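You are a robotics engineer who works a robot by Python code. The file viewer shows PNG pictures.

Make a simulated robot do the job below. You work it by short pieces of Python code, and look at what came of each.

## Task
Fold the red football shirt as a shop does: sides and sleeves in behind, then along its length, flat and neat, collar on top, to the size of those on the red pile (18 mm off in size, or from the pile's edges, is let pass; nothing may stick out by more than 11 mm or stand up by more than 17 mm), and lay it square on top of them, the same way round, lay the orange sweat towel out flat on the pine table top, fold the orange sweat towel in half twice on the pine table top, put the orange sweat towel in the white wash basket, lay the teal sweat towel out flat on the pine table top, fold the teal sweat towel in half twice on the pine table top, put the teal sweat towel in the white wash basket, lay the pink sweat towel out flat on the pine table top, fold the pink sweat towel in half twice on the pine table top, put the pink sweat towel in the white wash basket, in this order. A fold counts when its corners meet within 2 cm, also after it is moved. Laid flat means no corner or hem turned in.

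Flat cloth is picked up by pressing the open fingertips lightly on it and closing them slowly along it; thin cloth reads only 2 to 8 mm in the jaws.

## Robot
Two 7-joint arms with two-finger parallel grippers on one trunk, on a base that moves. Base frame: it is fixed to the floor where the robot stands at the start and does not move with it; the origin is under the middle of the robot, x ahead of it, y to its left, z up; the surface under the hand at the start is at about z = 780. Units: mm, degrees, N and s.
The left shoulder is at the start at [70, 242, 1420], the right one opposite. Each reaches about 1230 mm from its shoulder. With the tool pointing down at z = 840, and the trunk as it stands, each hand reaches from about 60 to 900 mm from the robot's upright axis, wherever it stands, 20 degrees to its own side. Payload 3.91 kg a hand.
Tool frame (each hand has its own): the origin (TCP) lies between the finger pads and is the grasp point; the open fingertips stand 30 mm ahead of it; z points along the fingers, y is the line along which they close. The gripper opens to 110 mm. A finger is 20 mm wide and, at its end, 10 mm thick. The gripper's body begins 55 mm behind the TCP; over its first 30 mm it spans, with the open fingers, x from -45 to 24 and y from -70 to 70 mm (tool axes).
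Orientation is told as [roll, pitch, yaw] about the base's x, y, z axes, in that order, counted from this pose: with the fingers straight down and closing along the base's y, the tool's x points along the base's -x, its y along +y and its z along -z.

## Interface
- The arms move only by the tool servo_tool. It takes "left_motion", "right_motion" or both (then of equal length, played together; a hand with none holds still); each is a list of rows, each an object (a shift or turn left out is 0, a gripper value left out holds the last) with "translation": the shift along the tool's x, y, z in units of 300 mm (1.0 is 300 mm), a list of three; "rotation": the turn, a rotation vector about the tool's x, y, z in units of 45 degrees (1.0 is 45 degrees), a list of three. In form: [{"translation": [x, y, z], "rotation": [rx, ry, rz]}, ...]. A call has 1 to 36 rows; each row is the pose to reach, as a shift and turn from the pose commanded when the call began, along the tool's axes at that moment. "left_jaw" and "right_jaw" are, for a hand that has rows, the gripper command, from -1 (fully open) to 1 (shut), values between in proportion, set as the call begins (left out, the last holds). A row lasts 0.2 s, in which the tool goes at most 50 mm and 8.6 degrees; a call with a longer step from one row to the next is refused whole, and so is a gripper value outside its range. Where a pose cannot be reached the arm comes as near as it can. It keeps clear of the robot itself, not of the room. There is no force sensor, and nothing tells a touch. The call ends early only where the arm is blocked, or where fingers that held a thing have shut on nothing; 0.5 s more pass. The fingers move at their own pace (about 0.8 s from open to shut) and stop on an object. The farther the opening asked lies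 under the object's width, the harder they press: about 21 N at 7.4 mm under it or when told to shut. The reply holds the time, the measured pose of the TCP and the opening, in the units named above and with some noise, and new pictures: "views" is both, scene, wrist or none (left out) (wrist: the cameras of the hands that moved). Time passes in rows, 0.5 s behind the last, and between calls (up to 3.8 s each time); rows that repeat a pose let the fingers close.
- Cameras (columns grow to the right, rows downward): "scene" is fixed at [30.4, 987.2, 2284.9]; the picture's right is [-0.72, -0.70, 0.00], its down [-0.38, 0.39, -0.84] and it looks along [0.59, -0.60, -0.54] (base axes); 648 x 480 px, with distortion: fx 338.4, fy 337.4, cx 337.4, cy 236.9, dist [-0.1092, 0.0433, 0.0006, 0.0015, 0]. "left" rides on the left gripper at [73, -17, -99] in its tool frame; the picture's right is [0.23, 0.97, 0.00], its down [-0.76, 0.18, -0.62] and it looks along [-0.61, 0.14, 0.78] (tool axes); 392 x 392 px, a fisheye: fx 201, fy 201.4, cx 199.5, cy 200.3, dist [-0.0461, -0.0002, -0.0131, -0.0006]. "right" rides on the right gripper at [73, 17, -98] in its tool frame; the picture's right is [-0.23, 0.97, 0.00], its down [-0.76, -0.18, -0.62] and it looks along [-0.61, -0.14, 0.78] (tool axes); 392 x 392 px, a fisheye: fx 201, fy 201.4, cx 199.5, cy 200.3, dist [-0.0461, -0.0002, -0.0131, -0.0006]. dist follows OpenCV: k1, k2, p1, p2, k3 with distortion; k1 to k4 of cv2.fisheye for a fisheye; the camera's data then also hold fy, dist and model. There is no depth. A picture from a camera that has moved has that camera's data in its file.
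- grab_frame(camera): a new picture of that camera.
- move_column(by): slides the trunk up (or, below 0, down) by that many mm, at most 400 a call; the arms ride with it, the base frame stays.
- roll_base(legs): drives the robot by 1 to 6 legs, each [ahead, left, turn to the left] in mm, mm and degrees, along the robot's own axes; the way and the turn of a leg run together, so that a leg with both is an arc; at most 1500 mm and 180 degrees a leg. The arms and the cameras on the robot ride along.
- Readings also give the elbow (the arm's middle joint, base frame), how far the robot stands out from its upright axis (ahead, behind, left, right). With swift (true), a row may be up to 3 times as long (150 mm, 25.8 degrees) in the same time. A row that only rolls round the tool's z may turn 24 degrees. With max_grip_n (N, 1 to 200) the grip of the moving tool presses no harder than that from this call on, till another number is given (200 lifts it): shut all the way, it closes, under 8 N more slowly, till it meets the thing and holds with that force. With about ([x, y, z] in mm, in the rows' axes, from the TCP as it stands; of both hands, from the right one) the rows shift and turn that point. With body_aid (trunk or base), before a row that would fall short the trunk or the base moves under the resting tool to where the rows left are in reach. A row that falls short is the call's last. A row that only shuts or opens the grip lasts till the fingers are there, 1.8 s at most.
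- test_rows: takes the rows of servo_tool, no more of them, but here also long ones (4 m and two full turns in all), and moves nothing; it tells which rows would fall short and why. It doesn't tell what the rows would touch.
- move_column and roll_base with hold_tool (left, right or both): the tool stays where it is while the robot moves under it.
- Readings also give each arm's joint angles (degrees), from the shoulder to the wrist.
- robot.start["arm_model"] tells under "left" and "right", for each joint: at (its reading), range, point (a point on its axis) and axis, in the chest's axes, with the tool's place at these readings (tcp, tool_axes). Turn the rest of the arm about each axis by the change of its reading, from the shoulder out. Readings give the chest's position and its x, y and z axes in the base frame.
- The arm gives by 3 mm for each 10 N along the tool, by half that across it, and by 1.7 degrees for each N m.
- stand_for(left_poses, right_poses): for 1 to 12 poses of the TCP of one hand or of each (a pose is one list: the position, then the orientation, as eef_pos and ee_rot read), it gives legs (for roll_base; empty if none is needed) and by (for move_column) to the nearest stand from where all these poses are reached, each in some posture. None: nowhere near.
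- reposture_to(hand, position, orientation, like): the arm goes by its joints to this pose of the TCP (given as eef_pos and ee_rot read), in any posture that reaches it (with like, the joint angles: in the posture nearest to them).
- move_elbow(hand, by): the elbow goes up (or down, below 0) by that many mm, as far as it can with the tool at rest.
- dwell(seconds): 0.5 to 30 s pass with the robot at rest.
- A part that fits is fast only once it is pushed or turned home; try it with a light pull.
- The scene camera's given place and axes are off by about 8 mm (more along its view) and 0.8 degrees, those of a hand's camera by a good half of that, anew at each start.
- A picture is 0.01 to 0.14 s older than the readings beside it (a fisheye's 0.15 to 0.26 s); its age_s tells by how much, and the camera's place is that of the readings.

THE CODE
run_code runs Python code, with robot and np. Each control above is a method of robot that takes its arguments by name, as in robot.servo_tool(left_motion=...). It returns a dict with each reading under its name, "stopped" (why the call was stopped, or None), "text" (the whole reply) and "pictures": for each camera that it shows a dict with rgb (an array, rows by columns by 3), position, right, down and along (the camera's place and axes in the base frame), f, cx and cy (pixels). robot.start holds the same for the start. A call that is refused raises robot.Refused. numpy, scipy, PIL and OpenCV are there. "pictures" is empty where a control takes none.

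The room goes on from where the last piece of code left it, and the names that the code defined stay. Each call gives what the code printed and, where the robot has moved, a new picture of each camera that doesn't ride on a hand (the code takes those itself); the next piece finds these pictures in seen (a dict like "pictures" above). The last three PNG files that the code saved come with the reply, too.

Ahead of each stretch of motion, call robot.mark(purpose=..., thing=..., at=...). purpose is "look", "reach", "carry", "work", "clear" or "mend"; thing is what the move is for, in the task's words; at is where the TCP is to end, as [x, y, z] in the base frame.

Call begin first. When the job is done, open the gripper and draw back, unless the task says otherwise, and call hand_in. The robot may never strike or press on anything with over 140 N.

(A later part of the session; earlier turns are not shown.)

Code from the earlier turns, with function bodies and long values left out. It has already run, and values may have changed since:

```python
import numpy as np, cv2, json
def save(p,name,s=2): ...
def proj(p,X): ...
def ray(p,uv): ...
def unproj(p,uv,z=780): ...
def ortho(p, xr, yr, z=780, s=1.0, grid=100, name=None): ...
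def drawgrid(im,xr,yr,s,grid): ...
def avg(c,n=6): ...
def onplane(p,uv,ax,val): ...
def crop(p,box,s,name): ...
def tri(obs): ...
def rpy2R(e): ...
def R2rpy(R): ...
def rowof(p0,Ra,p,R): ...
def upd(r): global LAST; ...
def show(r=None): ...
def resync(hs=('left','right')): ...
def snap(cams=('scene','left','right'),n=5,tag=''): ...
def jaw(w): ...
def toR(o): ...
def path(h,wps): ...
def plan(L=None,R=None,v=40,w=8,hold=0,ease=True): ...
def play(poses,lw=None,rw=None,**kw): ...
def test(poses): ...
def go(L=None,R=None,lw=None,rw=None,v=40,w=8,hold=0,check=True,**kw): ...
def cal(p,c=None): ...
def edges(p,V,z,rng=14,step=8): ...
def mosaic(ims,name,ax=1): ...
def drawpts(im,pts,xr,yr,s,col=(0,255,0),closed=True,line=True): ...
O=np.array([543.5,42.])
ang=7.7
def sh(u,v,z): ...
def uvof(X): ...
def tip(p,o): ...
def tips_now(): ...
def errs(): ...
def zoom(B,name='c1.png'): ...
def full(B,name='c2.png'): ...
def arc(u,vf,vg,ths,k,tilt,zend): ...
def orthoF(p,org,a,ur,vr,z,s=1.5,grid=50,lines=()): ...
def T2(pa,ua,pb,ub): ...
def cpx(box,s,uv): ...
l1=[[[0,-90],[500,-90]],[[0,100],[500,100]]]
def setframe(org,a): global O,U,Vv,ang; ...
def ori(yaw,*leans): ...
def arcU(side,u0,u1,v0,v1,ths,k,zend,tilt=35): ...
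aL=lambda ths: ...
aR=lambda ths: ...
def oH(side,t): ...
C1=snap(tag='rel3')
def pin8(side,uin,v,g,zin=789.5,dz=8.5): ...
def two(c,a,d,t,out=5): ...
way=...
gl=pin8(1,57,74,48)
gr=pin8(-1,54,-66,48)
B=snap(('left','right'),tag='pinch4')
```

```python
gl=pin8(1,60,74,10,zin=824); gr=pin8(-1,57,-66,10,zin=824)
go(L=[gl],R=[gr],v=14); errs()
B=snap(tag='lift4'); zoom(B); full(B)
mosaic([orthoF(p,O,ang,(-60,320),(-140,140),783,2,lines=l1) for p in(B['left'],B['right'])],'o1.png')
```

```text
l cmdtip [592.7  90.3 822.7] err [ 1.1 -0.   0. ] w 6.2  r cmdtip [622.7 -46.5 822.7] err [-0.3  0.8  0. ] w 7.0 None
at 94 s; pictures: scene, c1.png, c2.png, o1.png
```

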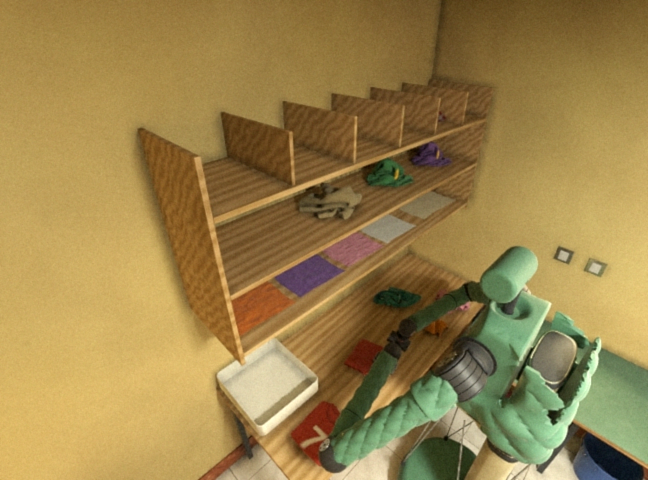

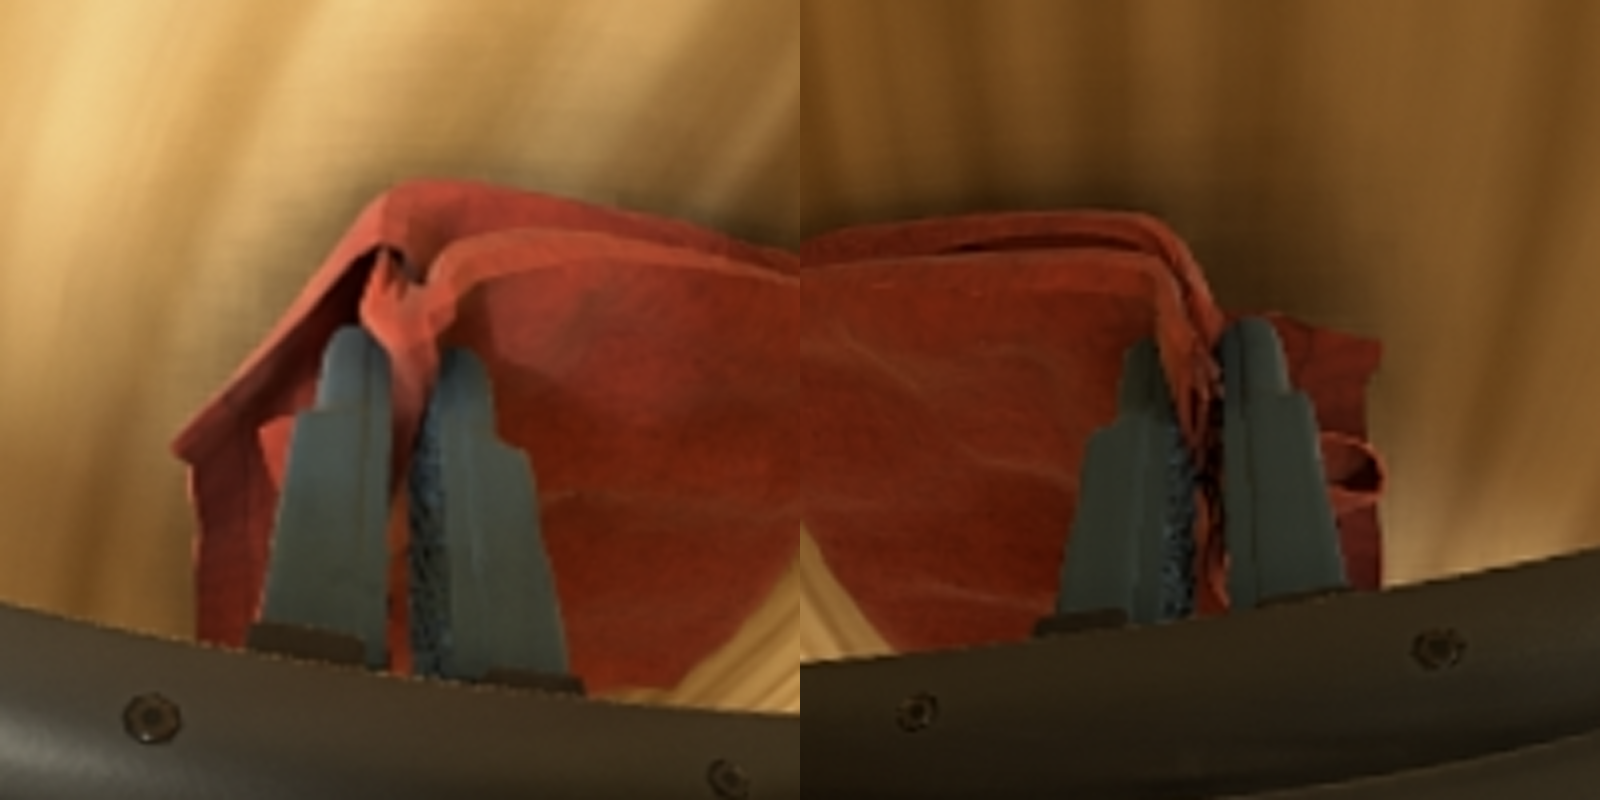

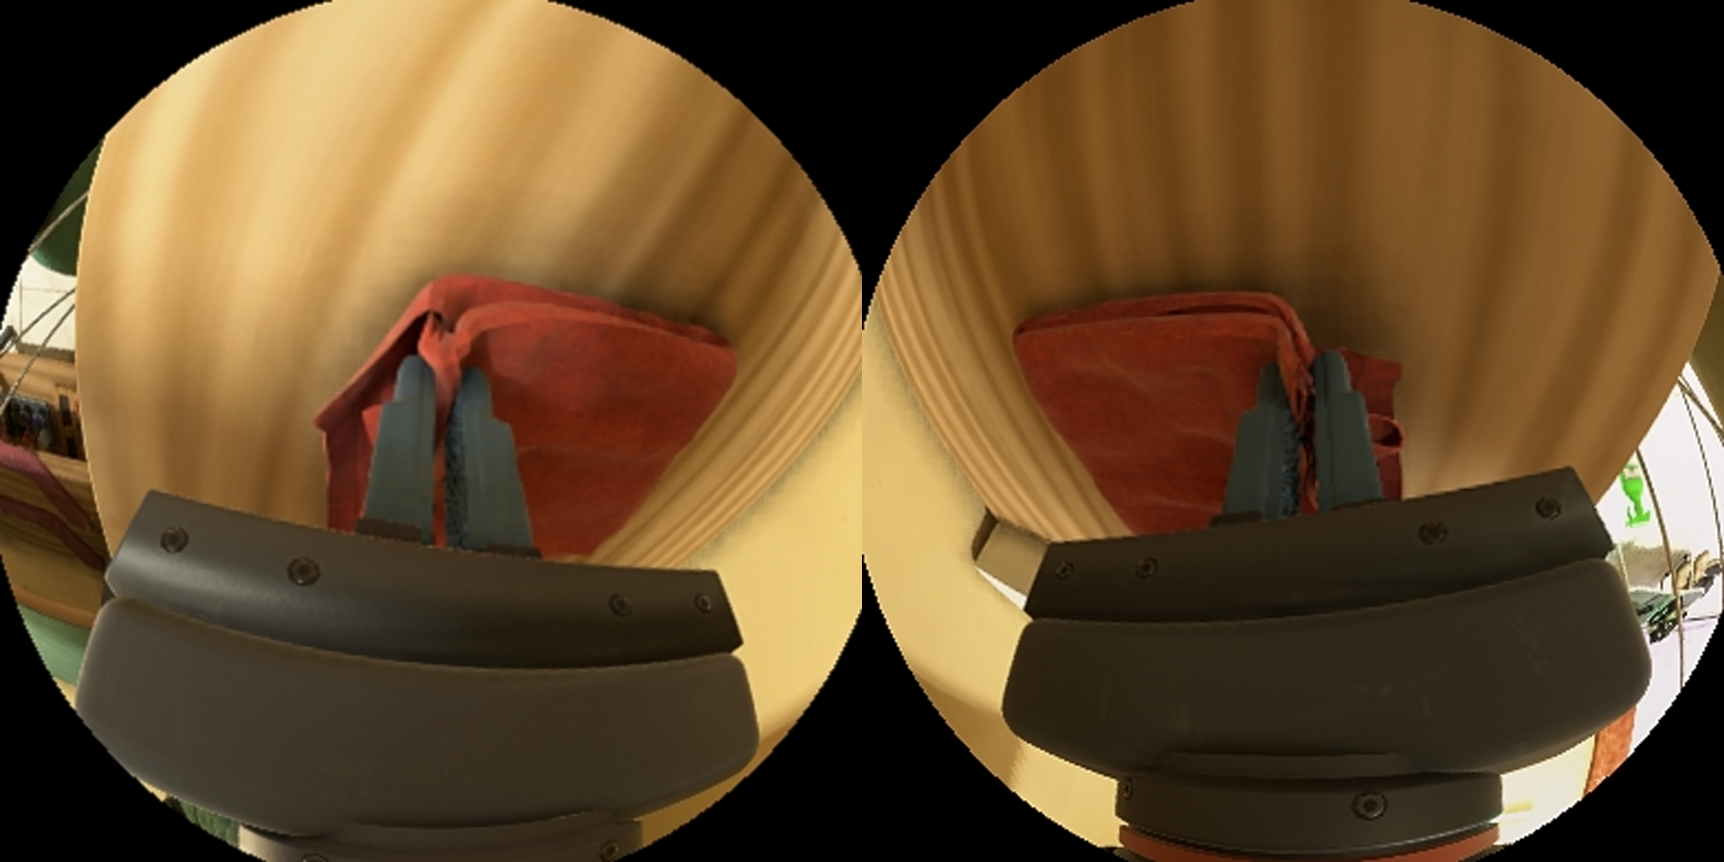

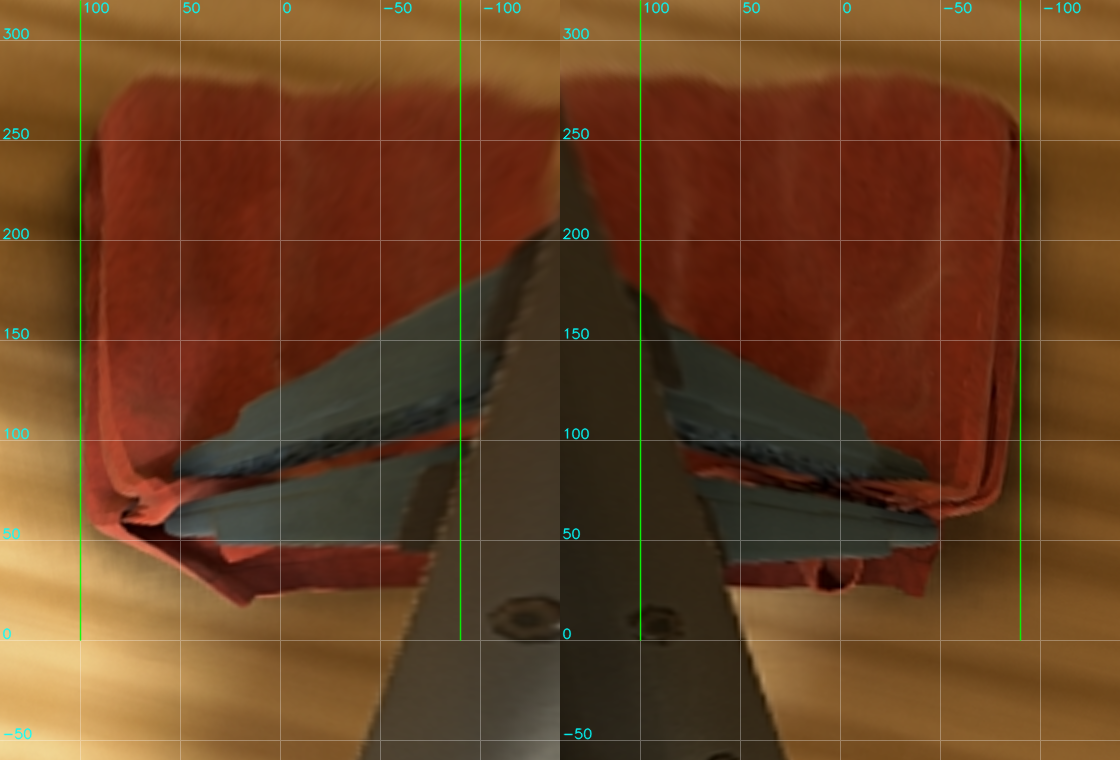

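```python
def hands(c,a,t,out=5,du=(1.5,-1.5),d=70):
    e1=np.array([np.cos(np.radians(a)),np.sin(np.radians(a)),0]); e2=np.array([-e1[1],e1[0],0]); c=np.array(c,float)
    return [tip(c+s*d*e2+k*e1,ori(a-90*s,(a+90*s,out),(a+180,t))) for s,k in zip((1,-1),du)]
def go2(way,**kw): return go(L=[w[0] for w in way],R=[w[1] for w in way],**kw)
go2([hands(sh(62,4,875),ang,12),hands(sh(85,4,945),ang,5),hands(sh(92,4,1005),ang,0)],v=26); errs(); show()
B=snap(tag='hang4'); full(B); crop(B['scene'],(300,280,450,420),6,'c1.png')
```

```text
l cmdtip [ 630.    99.3 1005. ] err [ 1.7  0.3 -0.8] w 5.4  r cmdtip [ 660.   -37.5 1005. ] err [-0.4  0.7 -0.3] w 7.0 None
left [631.1, 102.2, 1034.1] [-0.3, -5.3, -76.3] w 5.4 cmd [ 629.4  101.9 1034.9] [  0.   -5.  -76.4] elb [514.0, 590.0, 1097.0] q [50.4, 43.5, -63.8, 135.1, 66.9, -101.5, 5.1]
right [660.2, -39.3, 1034.6] [-0.2, -5.2, 103.7] w 7.0 cmd [ 660.6  -40.  1034.9] [  0.   -5.  103.6] elb [568.0, -534.0, 1103.0] q [55.7, 36.2, -68.4, 128.6, 69.1, -101.2, -19.4]
t 100.8 stopped None base [115.9, -3.5, 0.0] chest [124.6, 0.7, 1348.5]
at 101 s; pictures: scene, c2.png, c1.png
```

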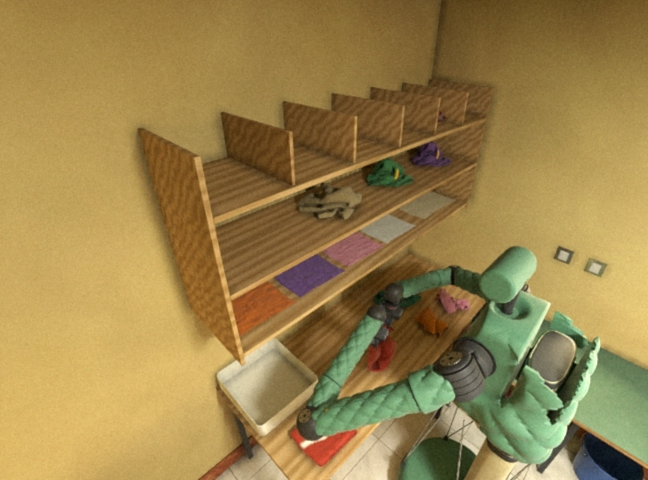

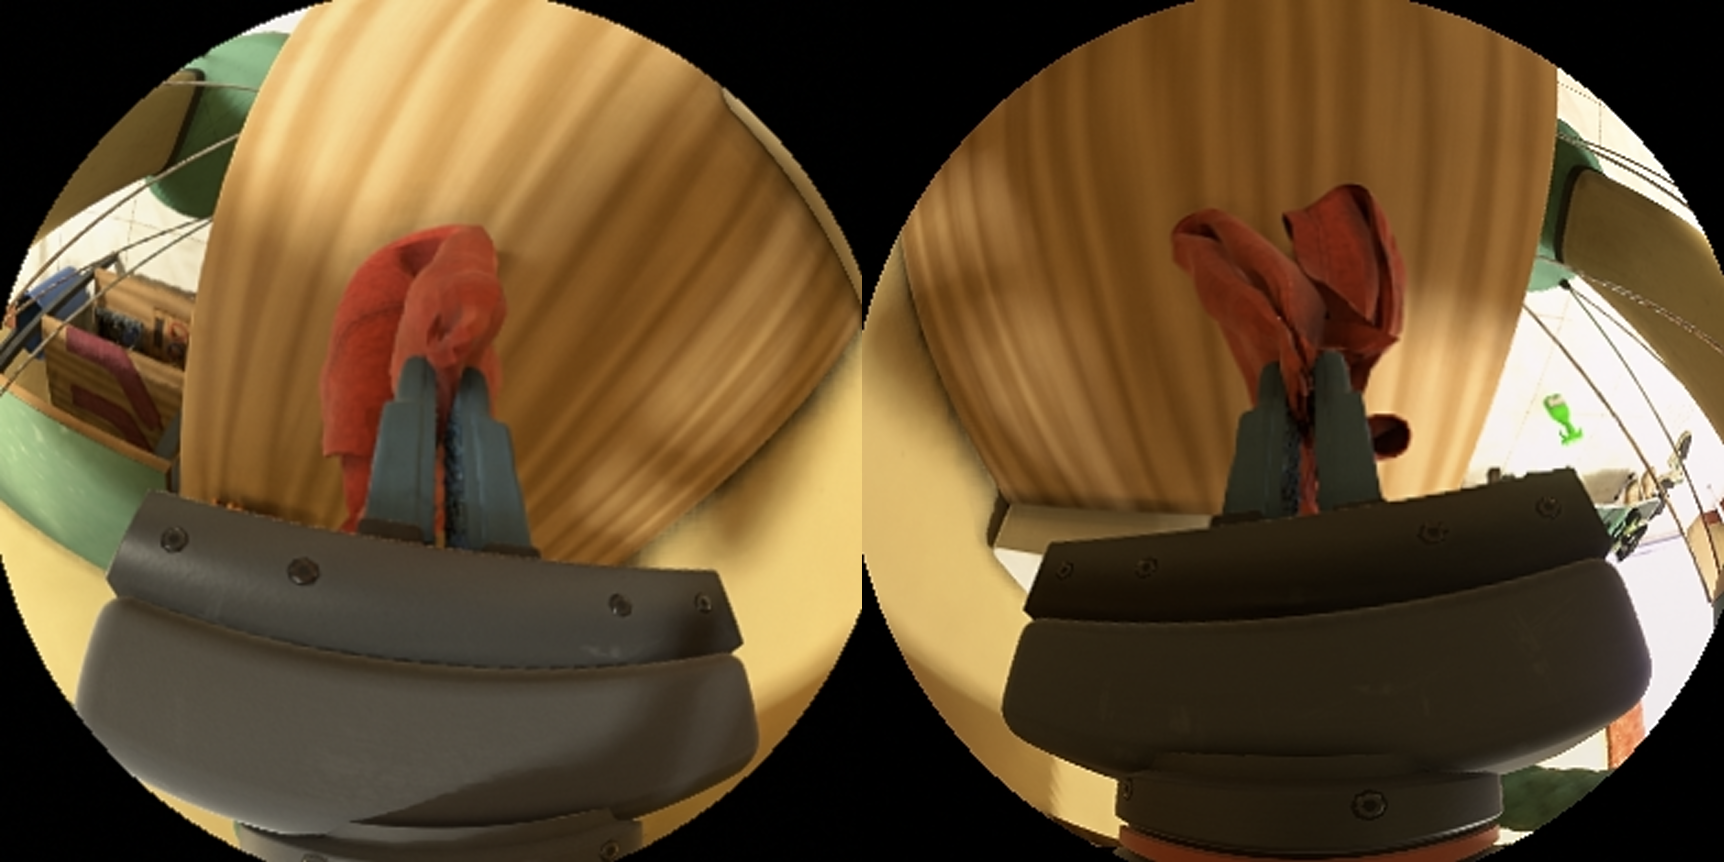

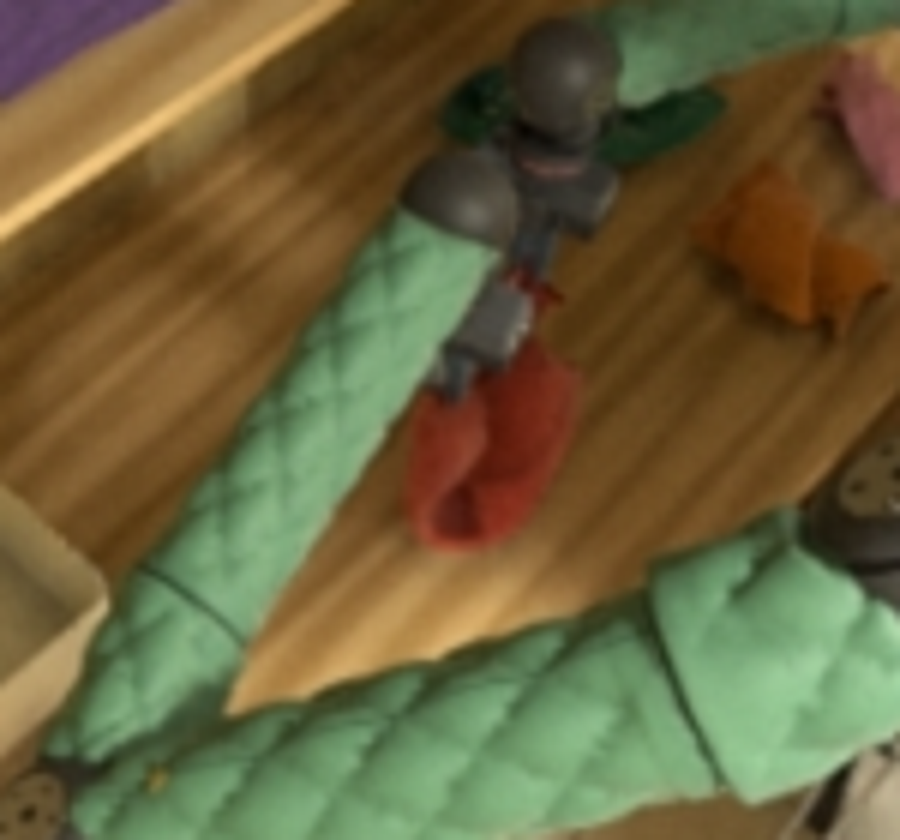

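```python
robot.mark(purpose='mend',thing='red football shirt',at=[965,30,840])
go2([hands([690,30,980],7,0),hands([770,30,955],2,0),hands([860,30,915],0,-3)],v=28); errs(); show()
B=snap(tag='back1'); full(B); crop(B['scene'],(300,280,450,420),6,'c1.png')
```

```text
l cmdtip [861.5 100.  915. ] err [ 0.7 -0.2 -1.3] w 5.1  r cmdtip [858.5 -40.  915. ] err [-0.5  1.2  0.8] w 7.0 None
left [863.8, 102.4, 943.5] [-3.1, -5.3, -89.9] w 5.1 cmd [863.1 102.6 944.8] [ -3.   -5.  -89.7] elb [572.0, 524.0, 1098.0] q [55.2, 34.9, -66.1, 100.7, 67.8, -93.7, -31.5]
right [859.6, -41.4, 945.6] [2.8, -5.3, 90.0] w 7.0 cmd [860.1 -42.6 944.8] [ 3.  -5.  89.7] elb [595.0, -482.0, 1091.0] q [56.2, 29.9, -67.7, 99.6, 66.4, -94.4, -27.8]
t 103.8 stopped None base [115.8, -3.5, 0.0] chest [126.6, 0.6, 1348.5]
at 104 s; pictures: scene, c2.png, c1.png
```

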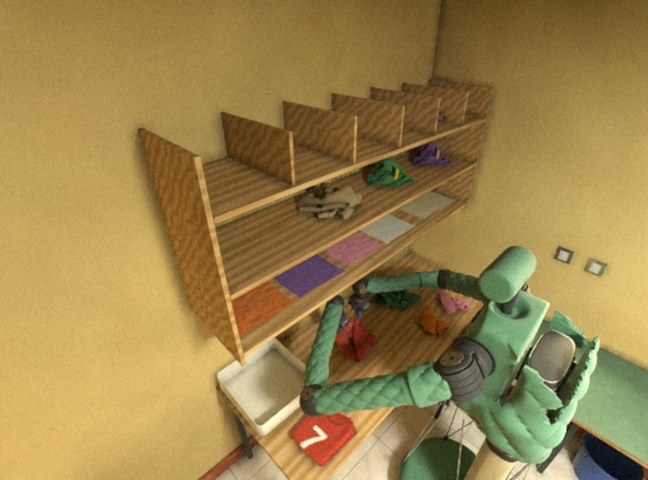

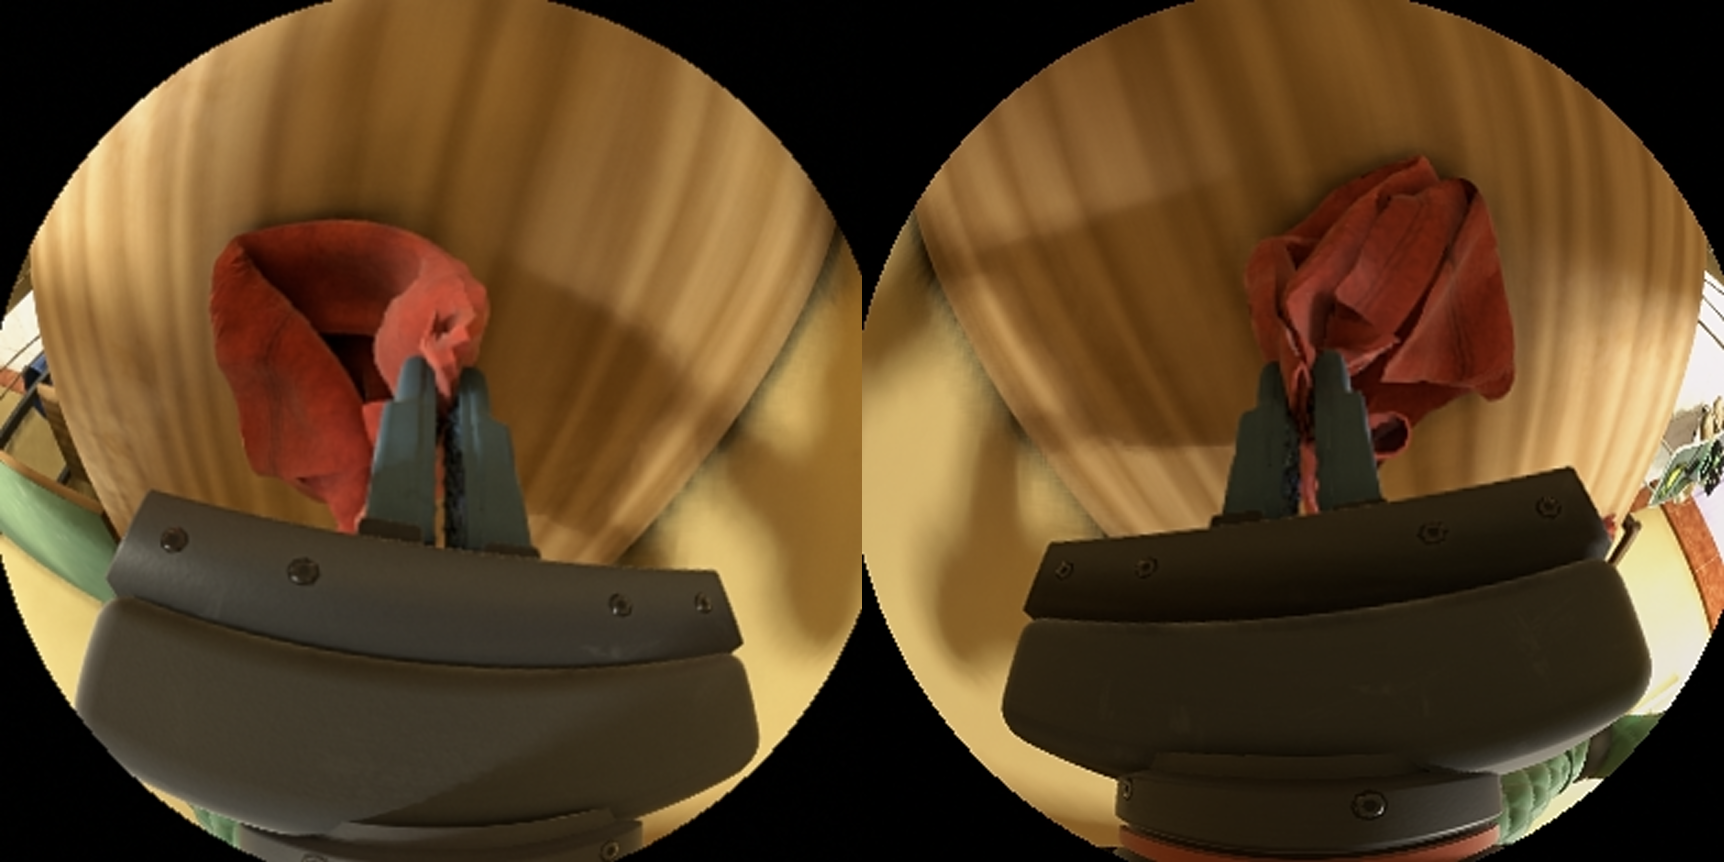

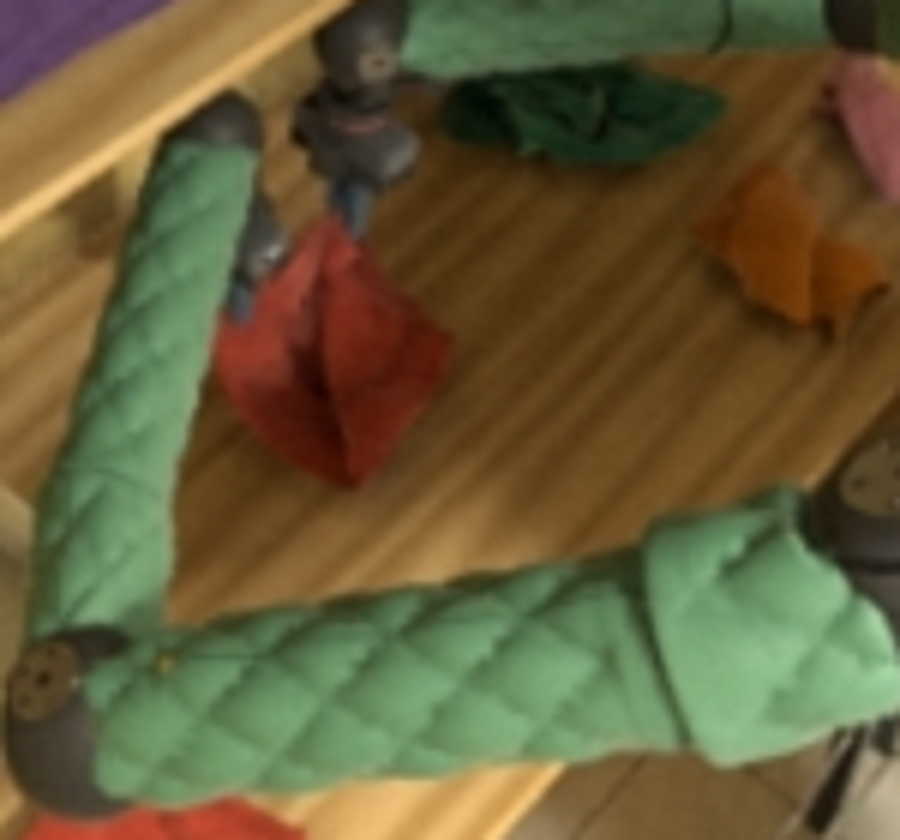

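```python
go2([hands([925,30,860],0,-12),hands([962,30,815],0,-22),hands([972,30,803],0,-24)],v=25); errs()
w0=hands([972,30,803],0,-24); play(plan(L=[w0[0]],R=[w0[1]],hold=1),lw=36,rw=36); errs()
B=snap(('left','right'),tag='back2'); full(B)
```

```text
l cmdtip [973.5 100.  803. ] err [ 0.6 -1.1 -1.8] w 5.1  r cmdtip [970.5 -40.  803. ] err [-0.9  2.   1.2] w 7.0 None
l cmdtip [973.5 100.  803. ] err [ 0.9 -1.  -1.8] w 36.2  r cmdtip [970.5 -40.  803. ] err [-0.5  2.1  1. ] w 35.9 None
at 108 s; pictures: scene, c2.png
```

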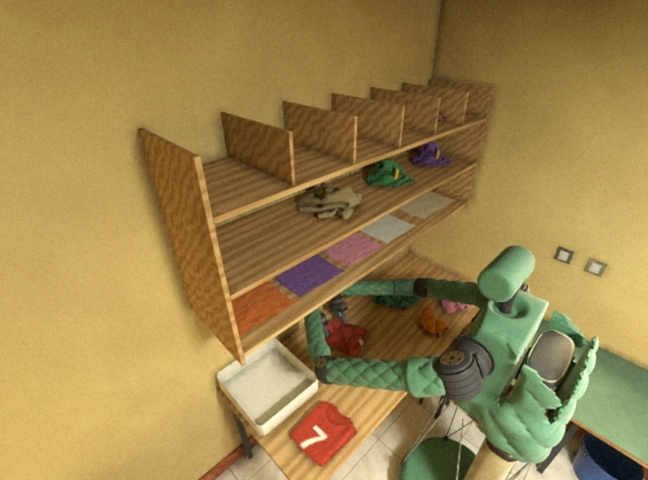

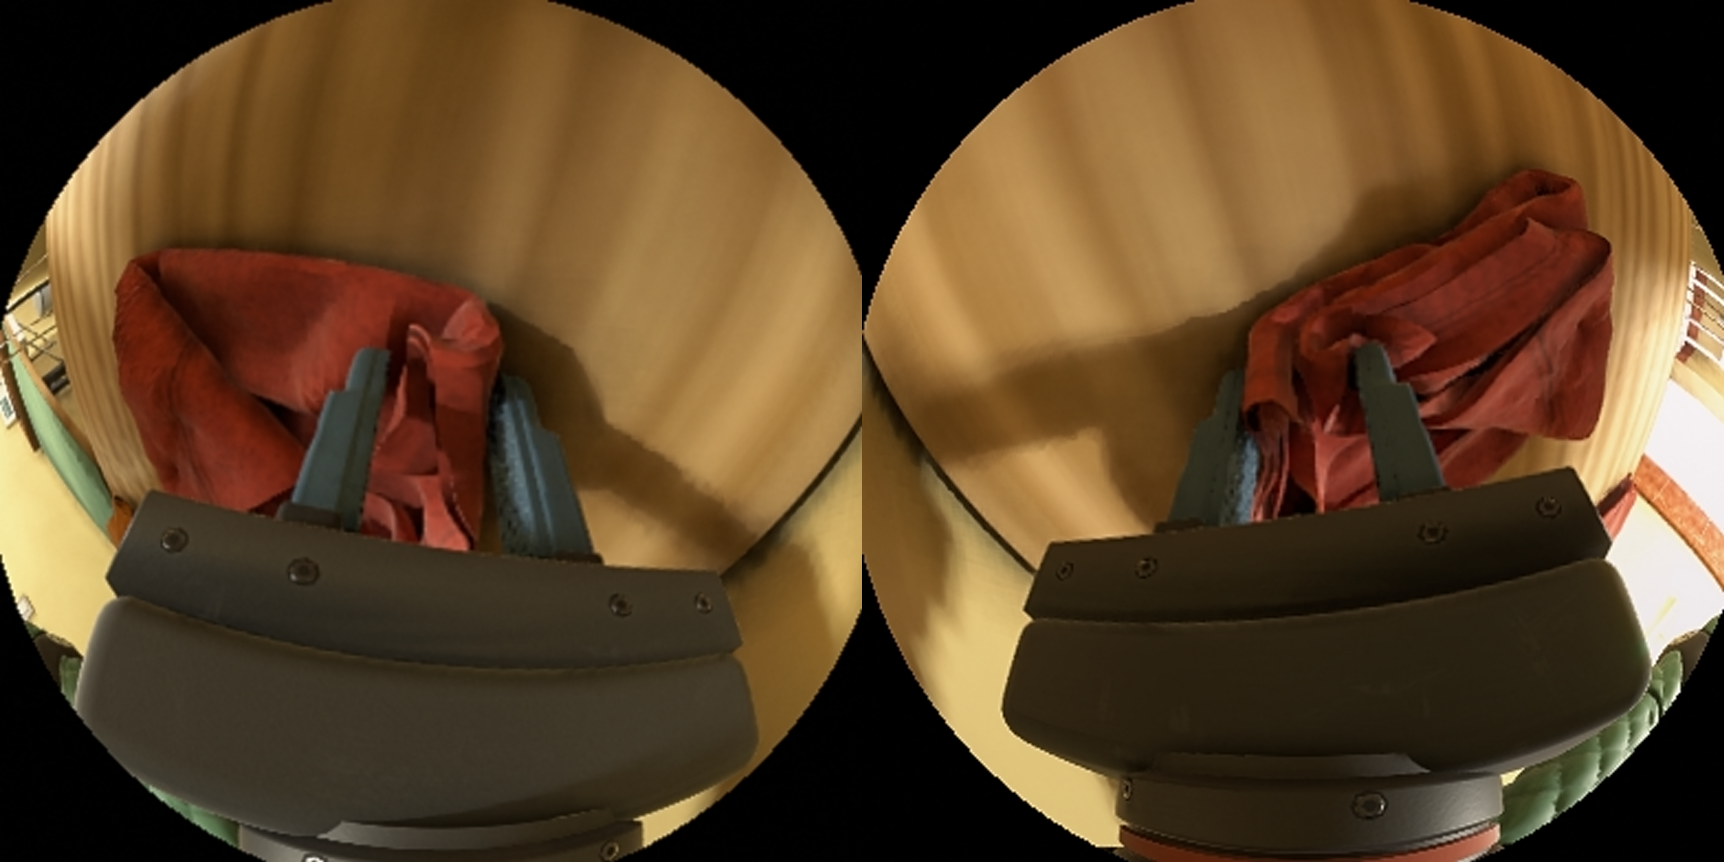

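```python
resync()
setframe([0,0],0)
go(L=[tip([968,100,795],oH(1,-8)),tip([1000,100,793],oH(1,-6)),tip([1030,100,793],oH(1,-4)),tip([1025,100,835],oH(1,0)),tip([900,100,900],oH(1,0))],
   R=[tip([978,-40,804],oH(-1,-14)),tip([1000,-40,806],oH(-1,-10)),tip([1015,-40,820],oH(-1,-4)),tip([1005,-42,860],oH(-1,0)),tip([900,-70,900],oH(-1,0))],v=30); errs()
D1=snap(tag='back3',n=8); full(D1)
mosaic([orthoF(p,O,ang,(680,1080),(-200,200),800,2.1) for p in(D1['left'],D1['right'])],'o1.png'); crop(D1['scene'],(300,280,450,420),6,'c1.png')
```

```text
l cmdtip [900. 100. 900.] err [-0.2  0.6  0. ] w 36.2  r cmdtip [900. -70. 900.] err [ 0.4  0.1 -0.9] w 35.9 None
at 111 s; pictures: scene, c2.png, o1.png, c1.png
```

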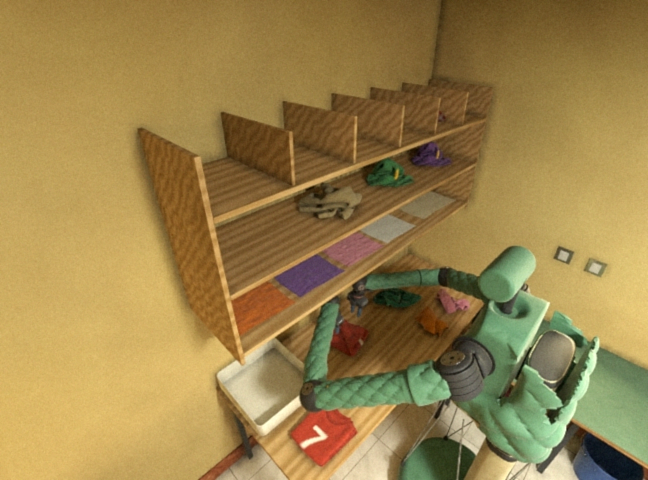

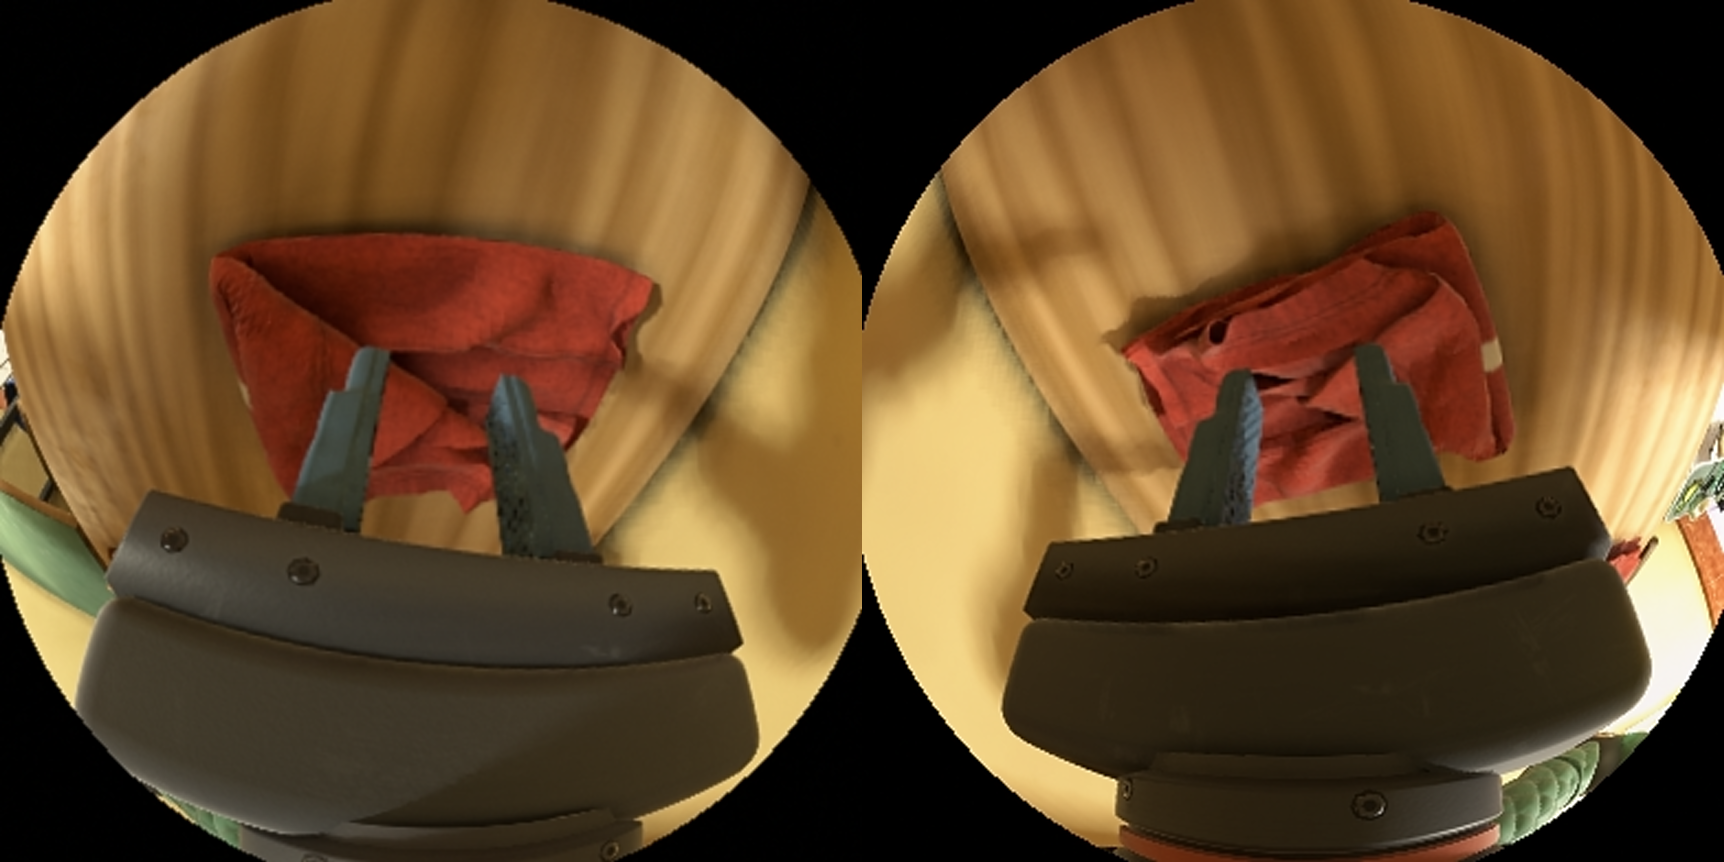

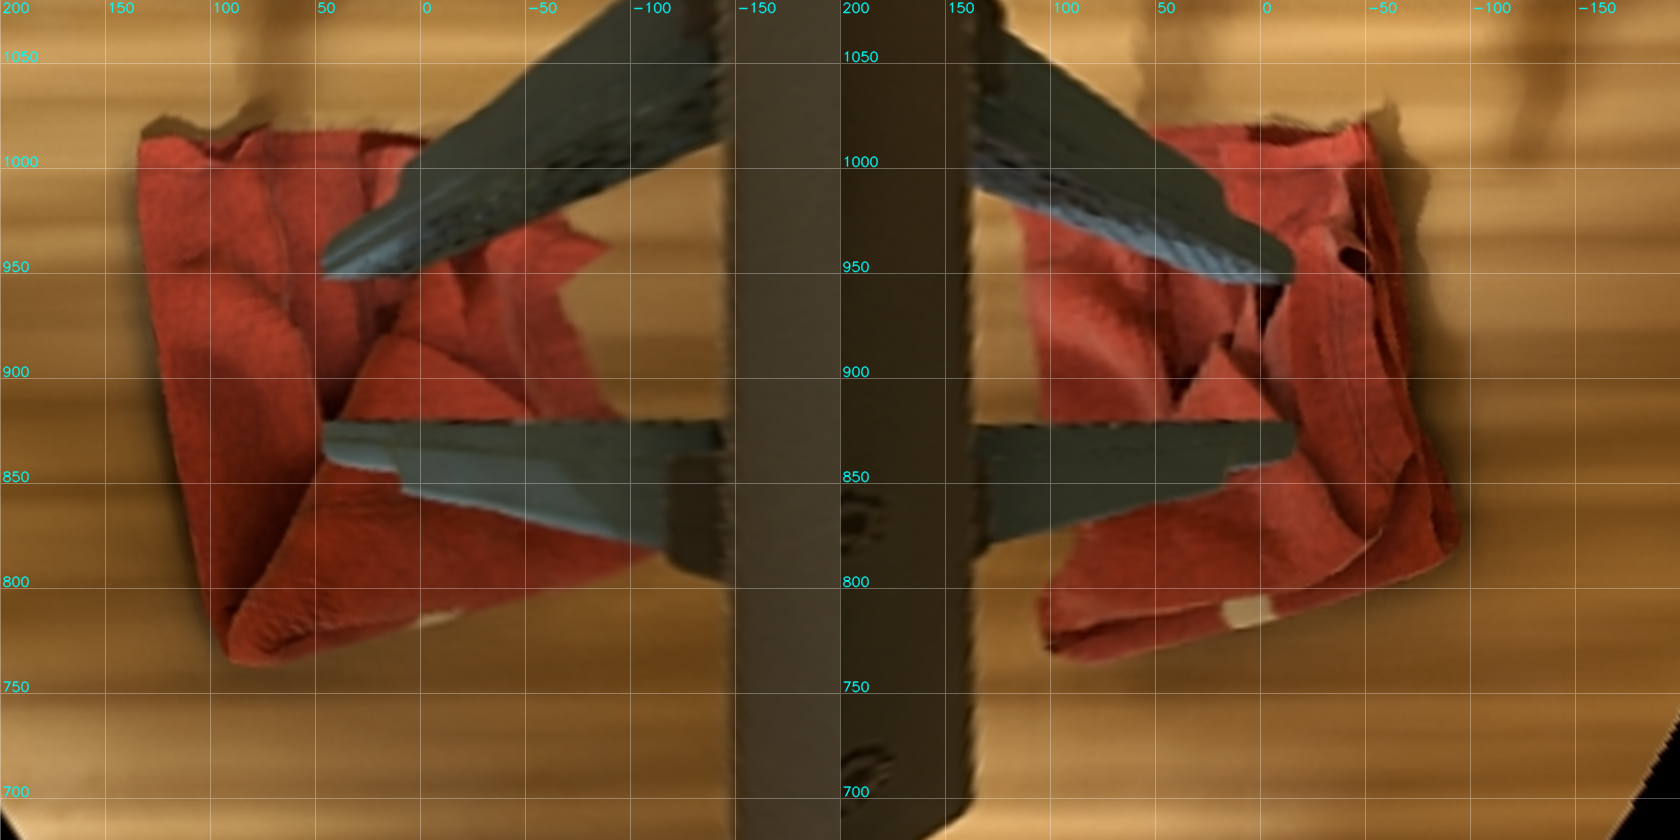

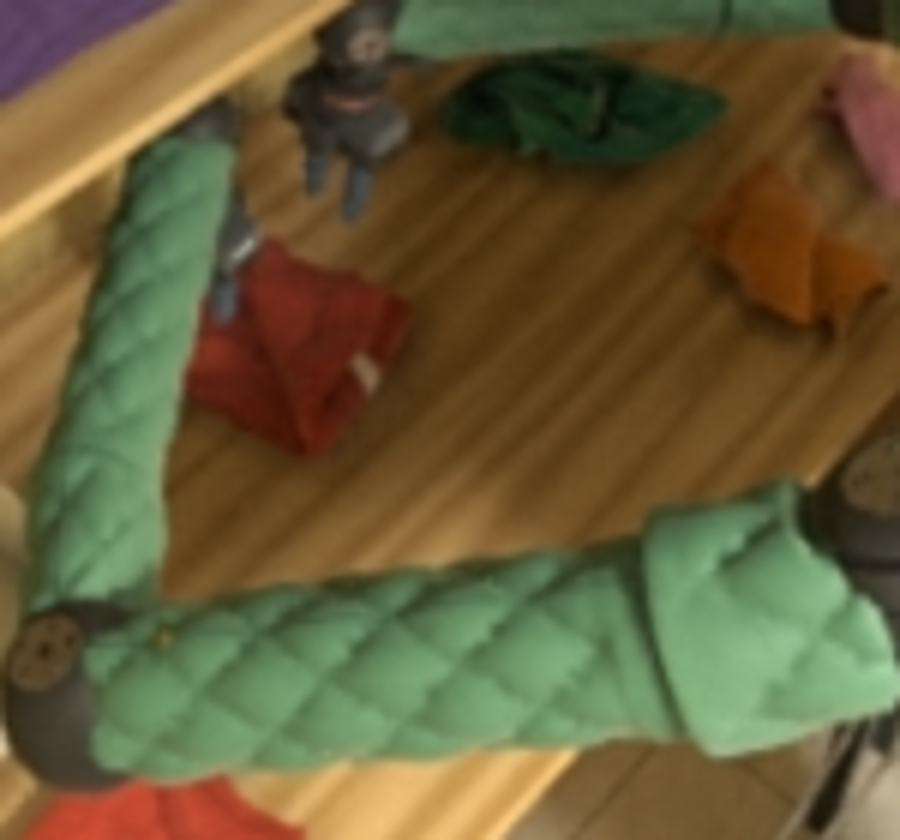

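```python
crop(D1['right'],(105,80,305,240),7,'c1.png'); crop(D1['left'],(85,90,310,245),6,'c2.png')
```

```text
at 111 s; pictures: c1.png, c2.png
```

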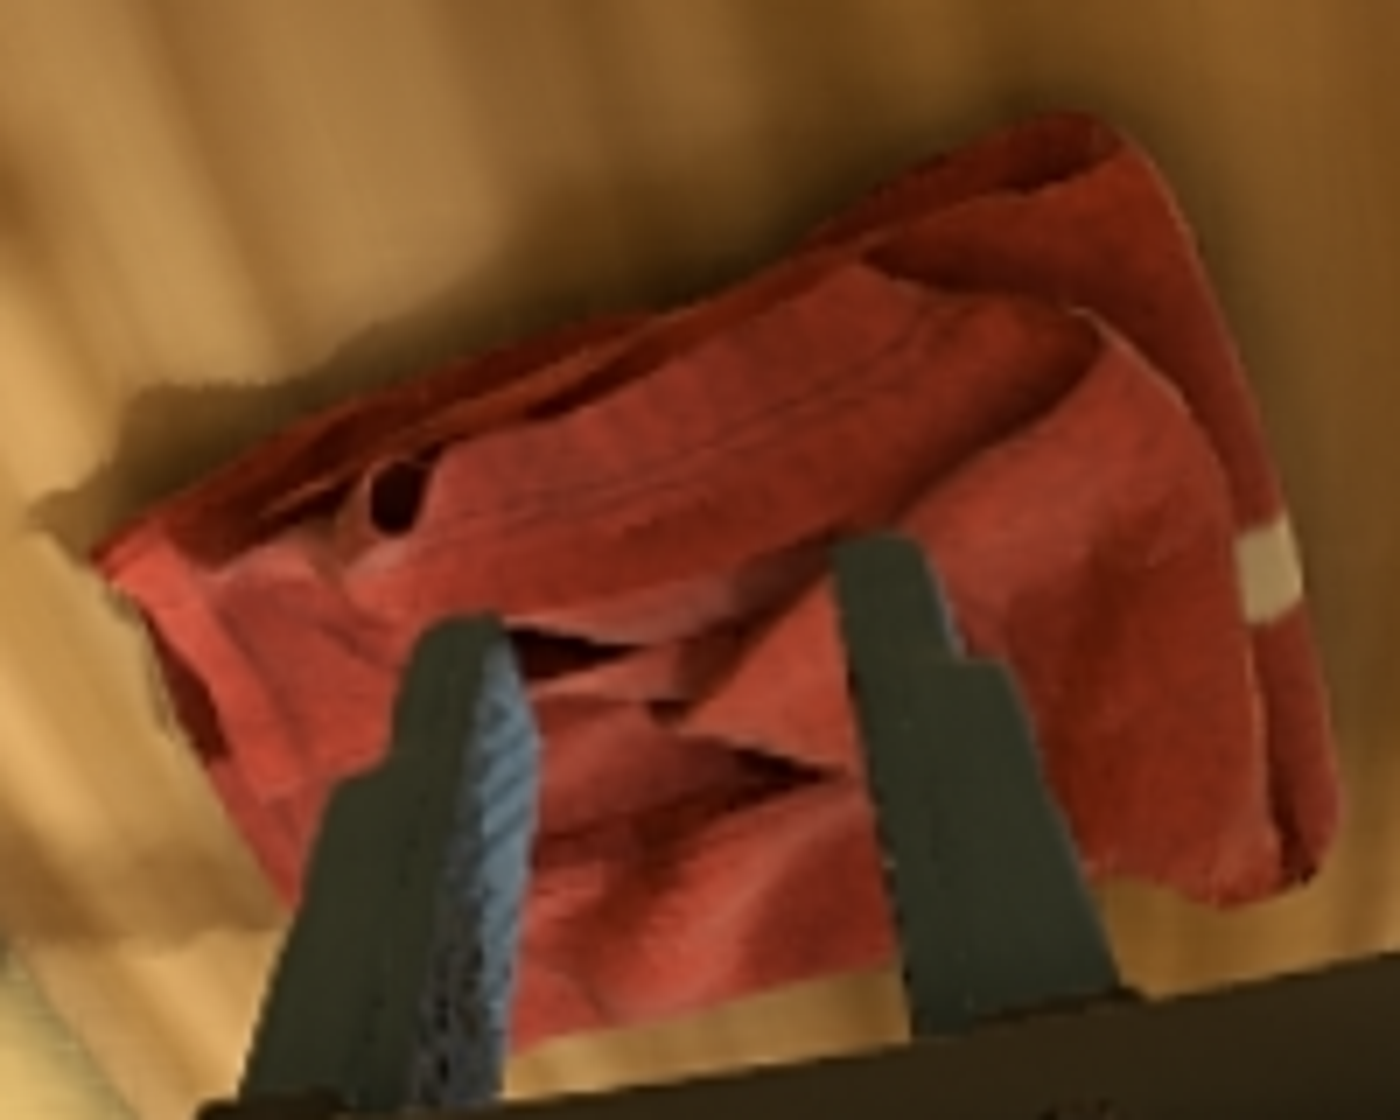

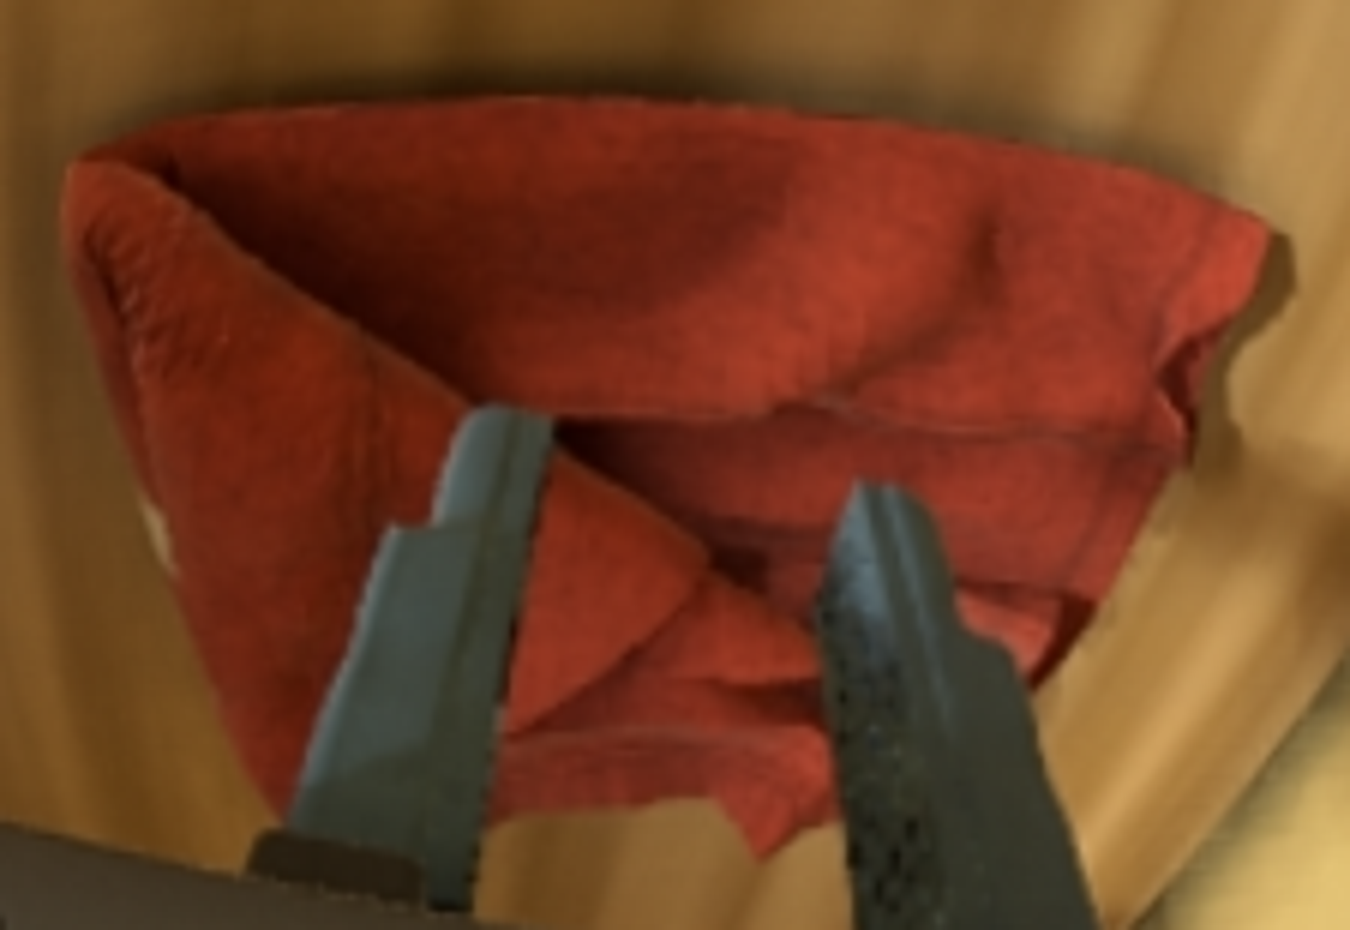

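```python
X,e=T2(D1['right'],cpx((105,80),7,(372,480)),D1['left'],cpx((85,90),6,(762,858))); print(X,e)
oLa=ori(-15,(180,8)); oRa=ori(170,(0,8))
robot.mark(purpose='mend',thing='red football shirt',at=[828,-45,838])
go(L=[tip([850,40,890],ori(-55,(150,6))),tip([825,-42,865],oLa)],R=[tip([935,-65,890],ori(130,(-45,6))),tip([955,-55,865],oRa)],lw=40,rw=36,v=30,w=12 if False else 8); errs(); show()
D2=snap(tag='back4',n=8); full(D2)
mosaic([orthoF(p,O,ang,(740,1040),(-150,150),815,2.8) for p in(D2['left'],D2['right'])],'o1.png')
```

```text
[953.5 -60.3 822.4] [array([-0.9,  0.4]), array([-0.7, -0.3])]
l cmdtip [825. -42. 865.] err [-0.7  0.2  0.8] w 40.2  r cmdtip [955. -55. 865.] err [ 0.  -0.6  0.3] w 35.9 None
left [820.1, -41.8, 895.5] [1.7, -7.8, -15.1] w 40.2 cmd [820.8 -42.  894.7] [  2.1  -7.7 -15.1] elb [563.0, 400.0, 996.0] q [45.3, 20.4, -63.4, 102.4, 42.3, -99.9, 50.2]
right [959.2, -55.6, 895.0] [1.4, -7.8, 170.1] w 35.9 cmd [959.2 -55.  894.7] [  1.4  -7.9 169.9] elb [646.0, -430.0, 1138.0] q [64.7, 24.1, -78.1, 78.7, 73.0, -91.0, -117.5]
t 113.7 stopped None base [115.8, -3.5, 0.0] chest [127.6, -0.7, 1348.2]
at 114 s; pictures: scene, c2.png, o1.png
```

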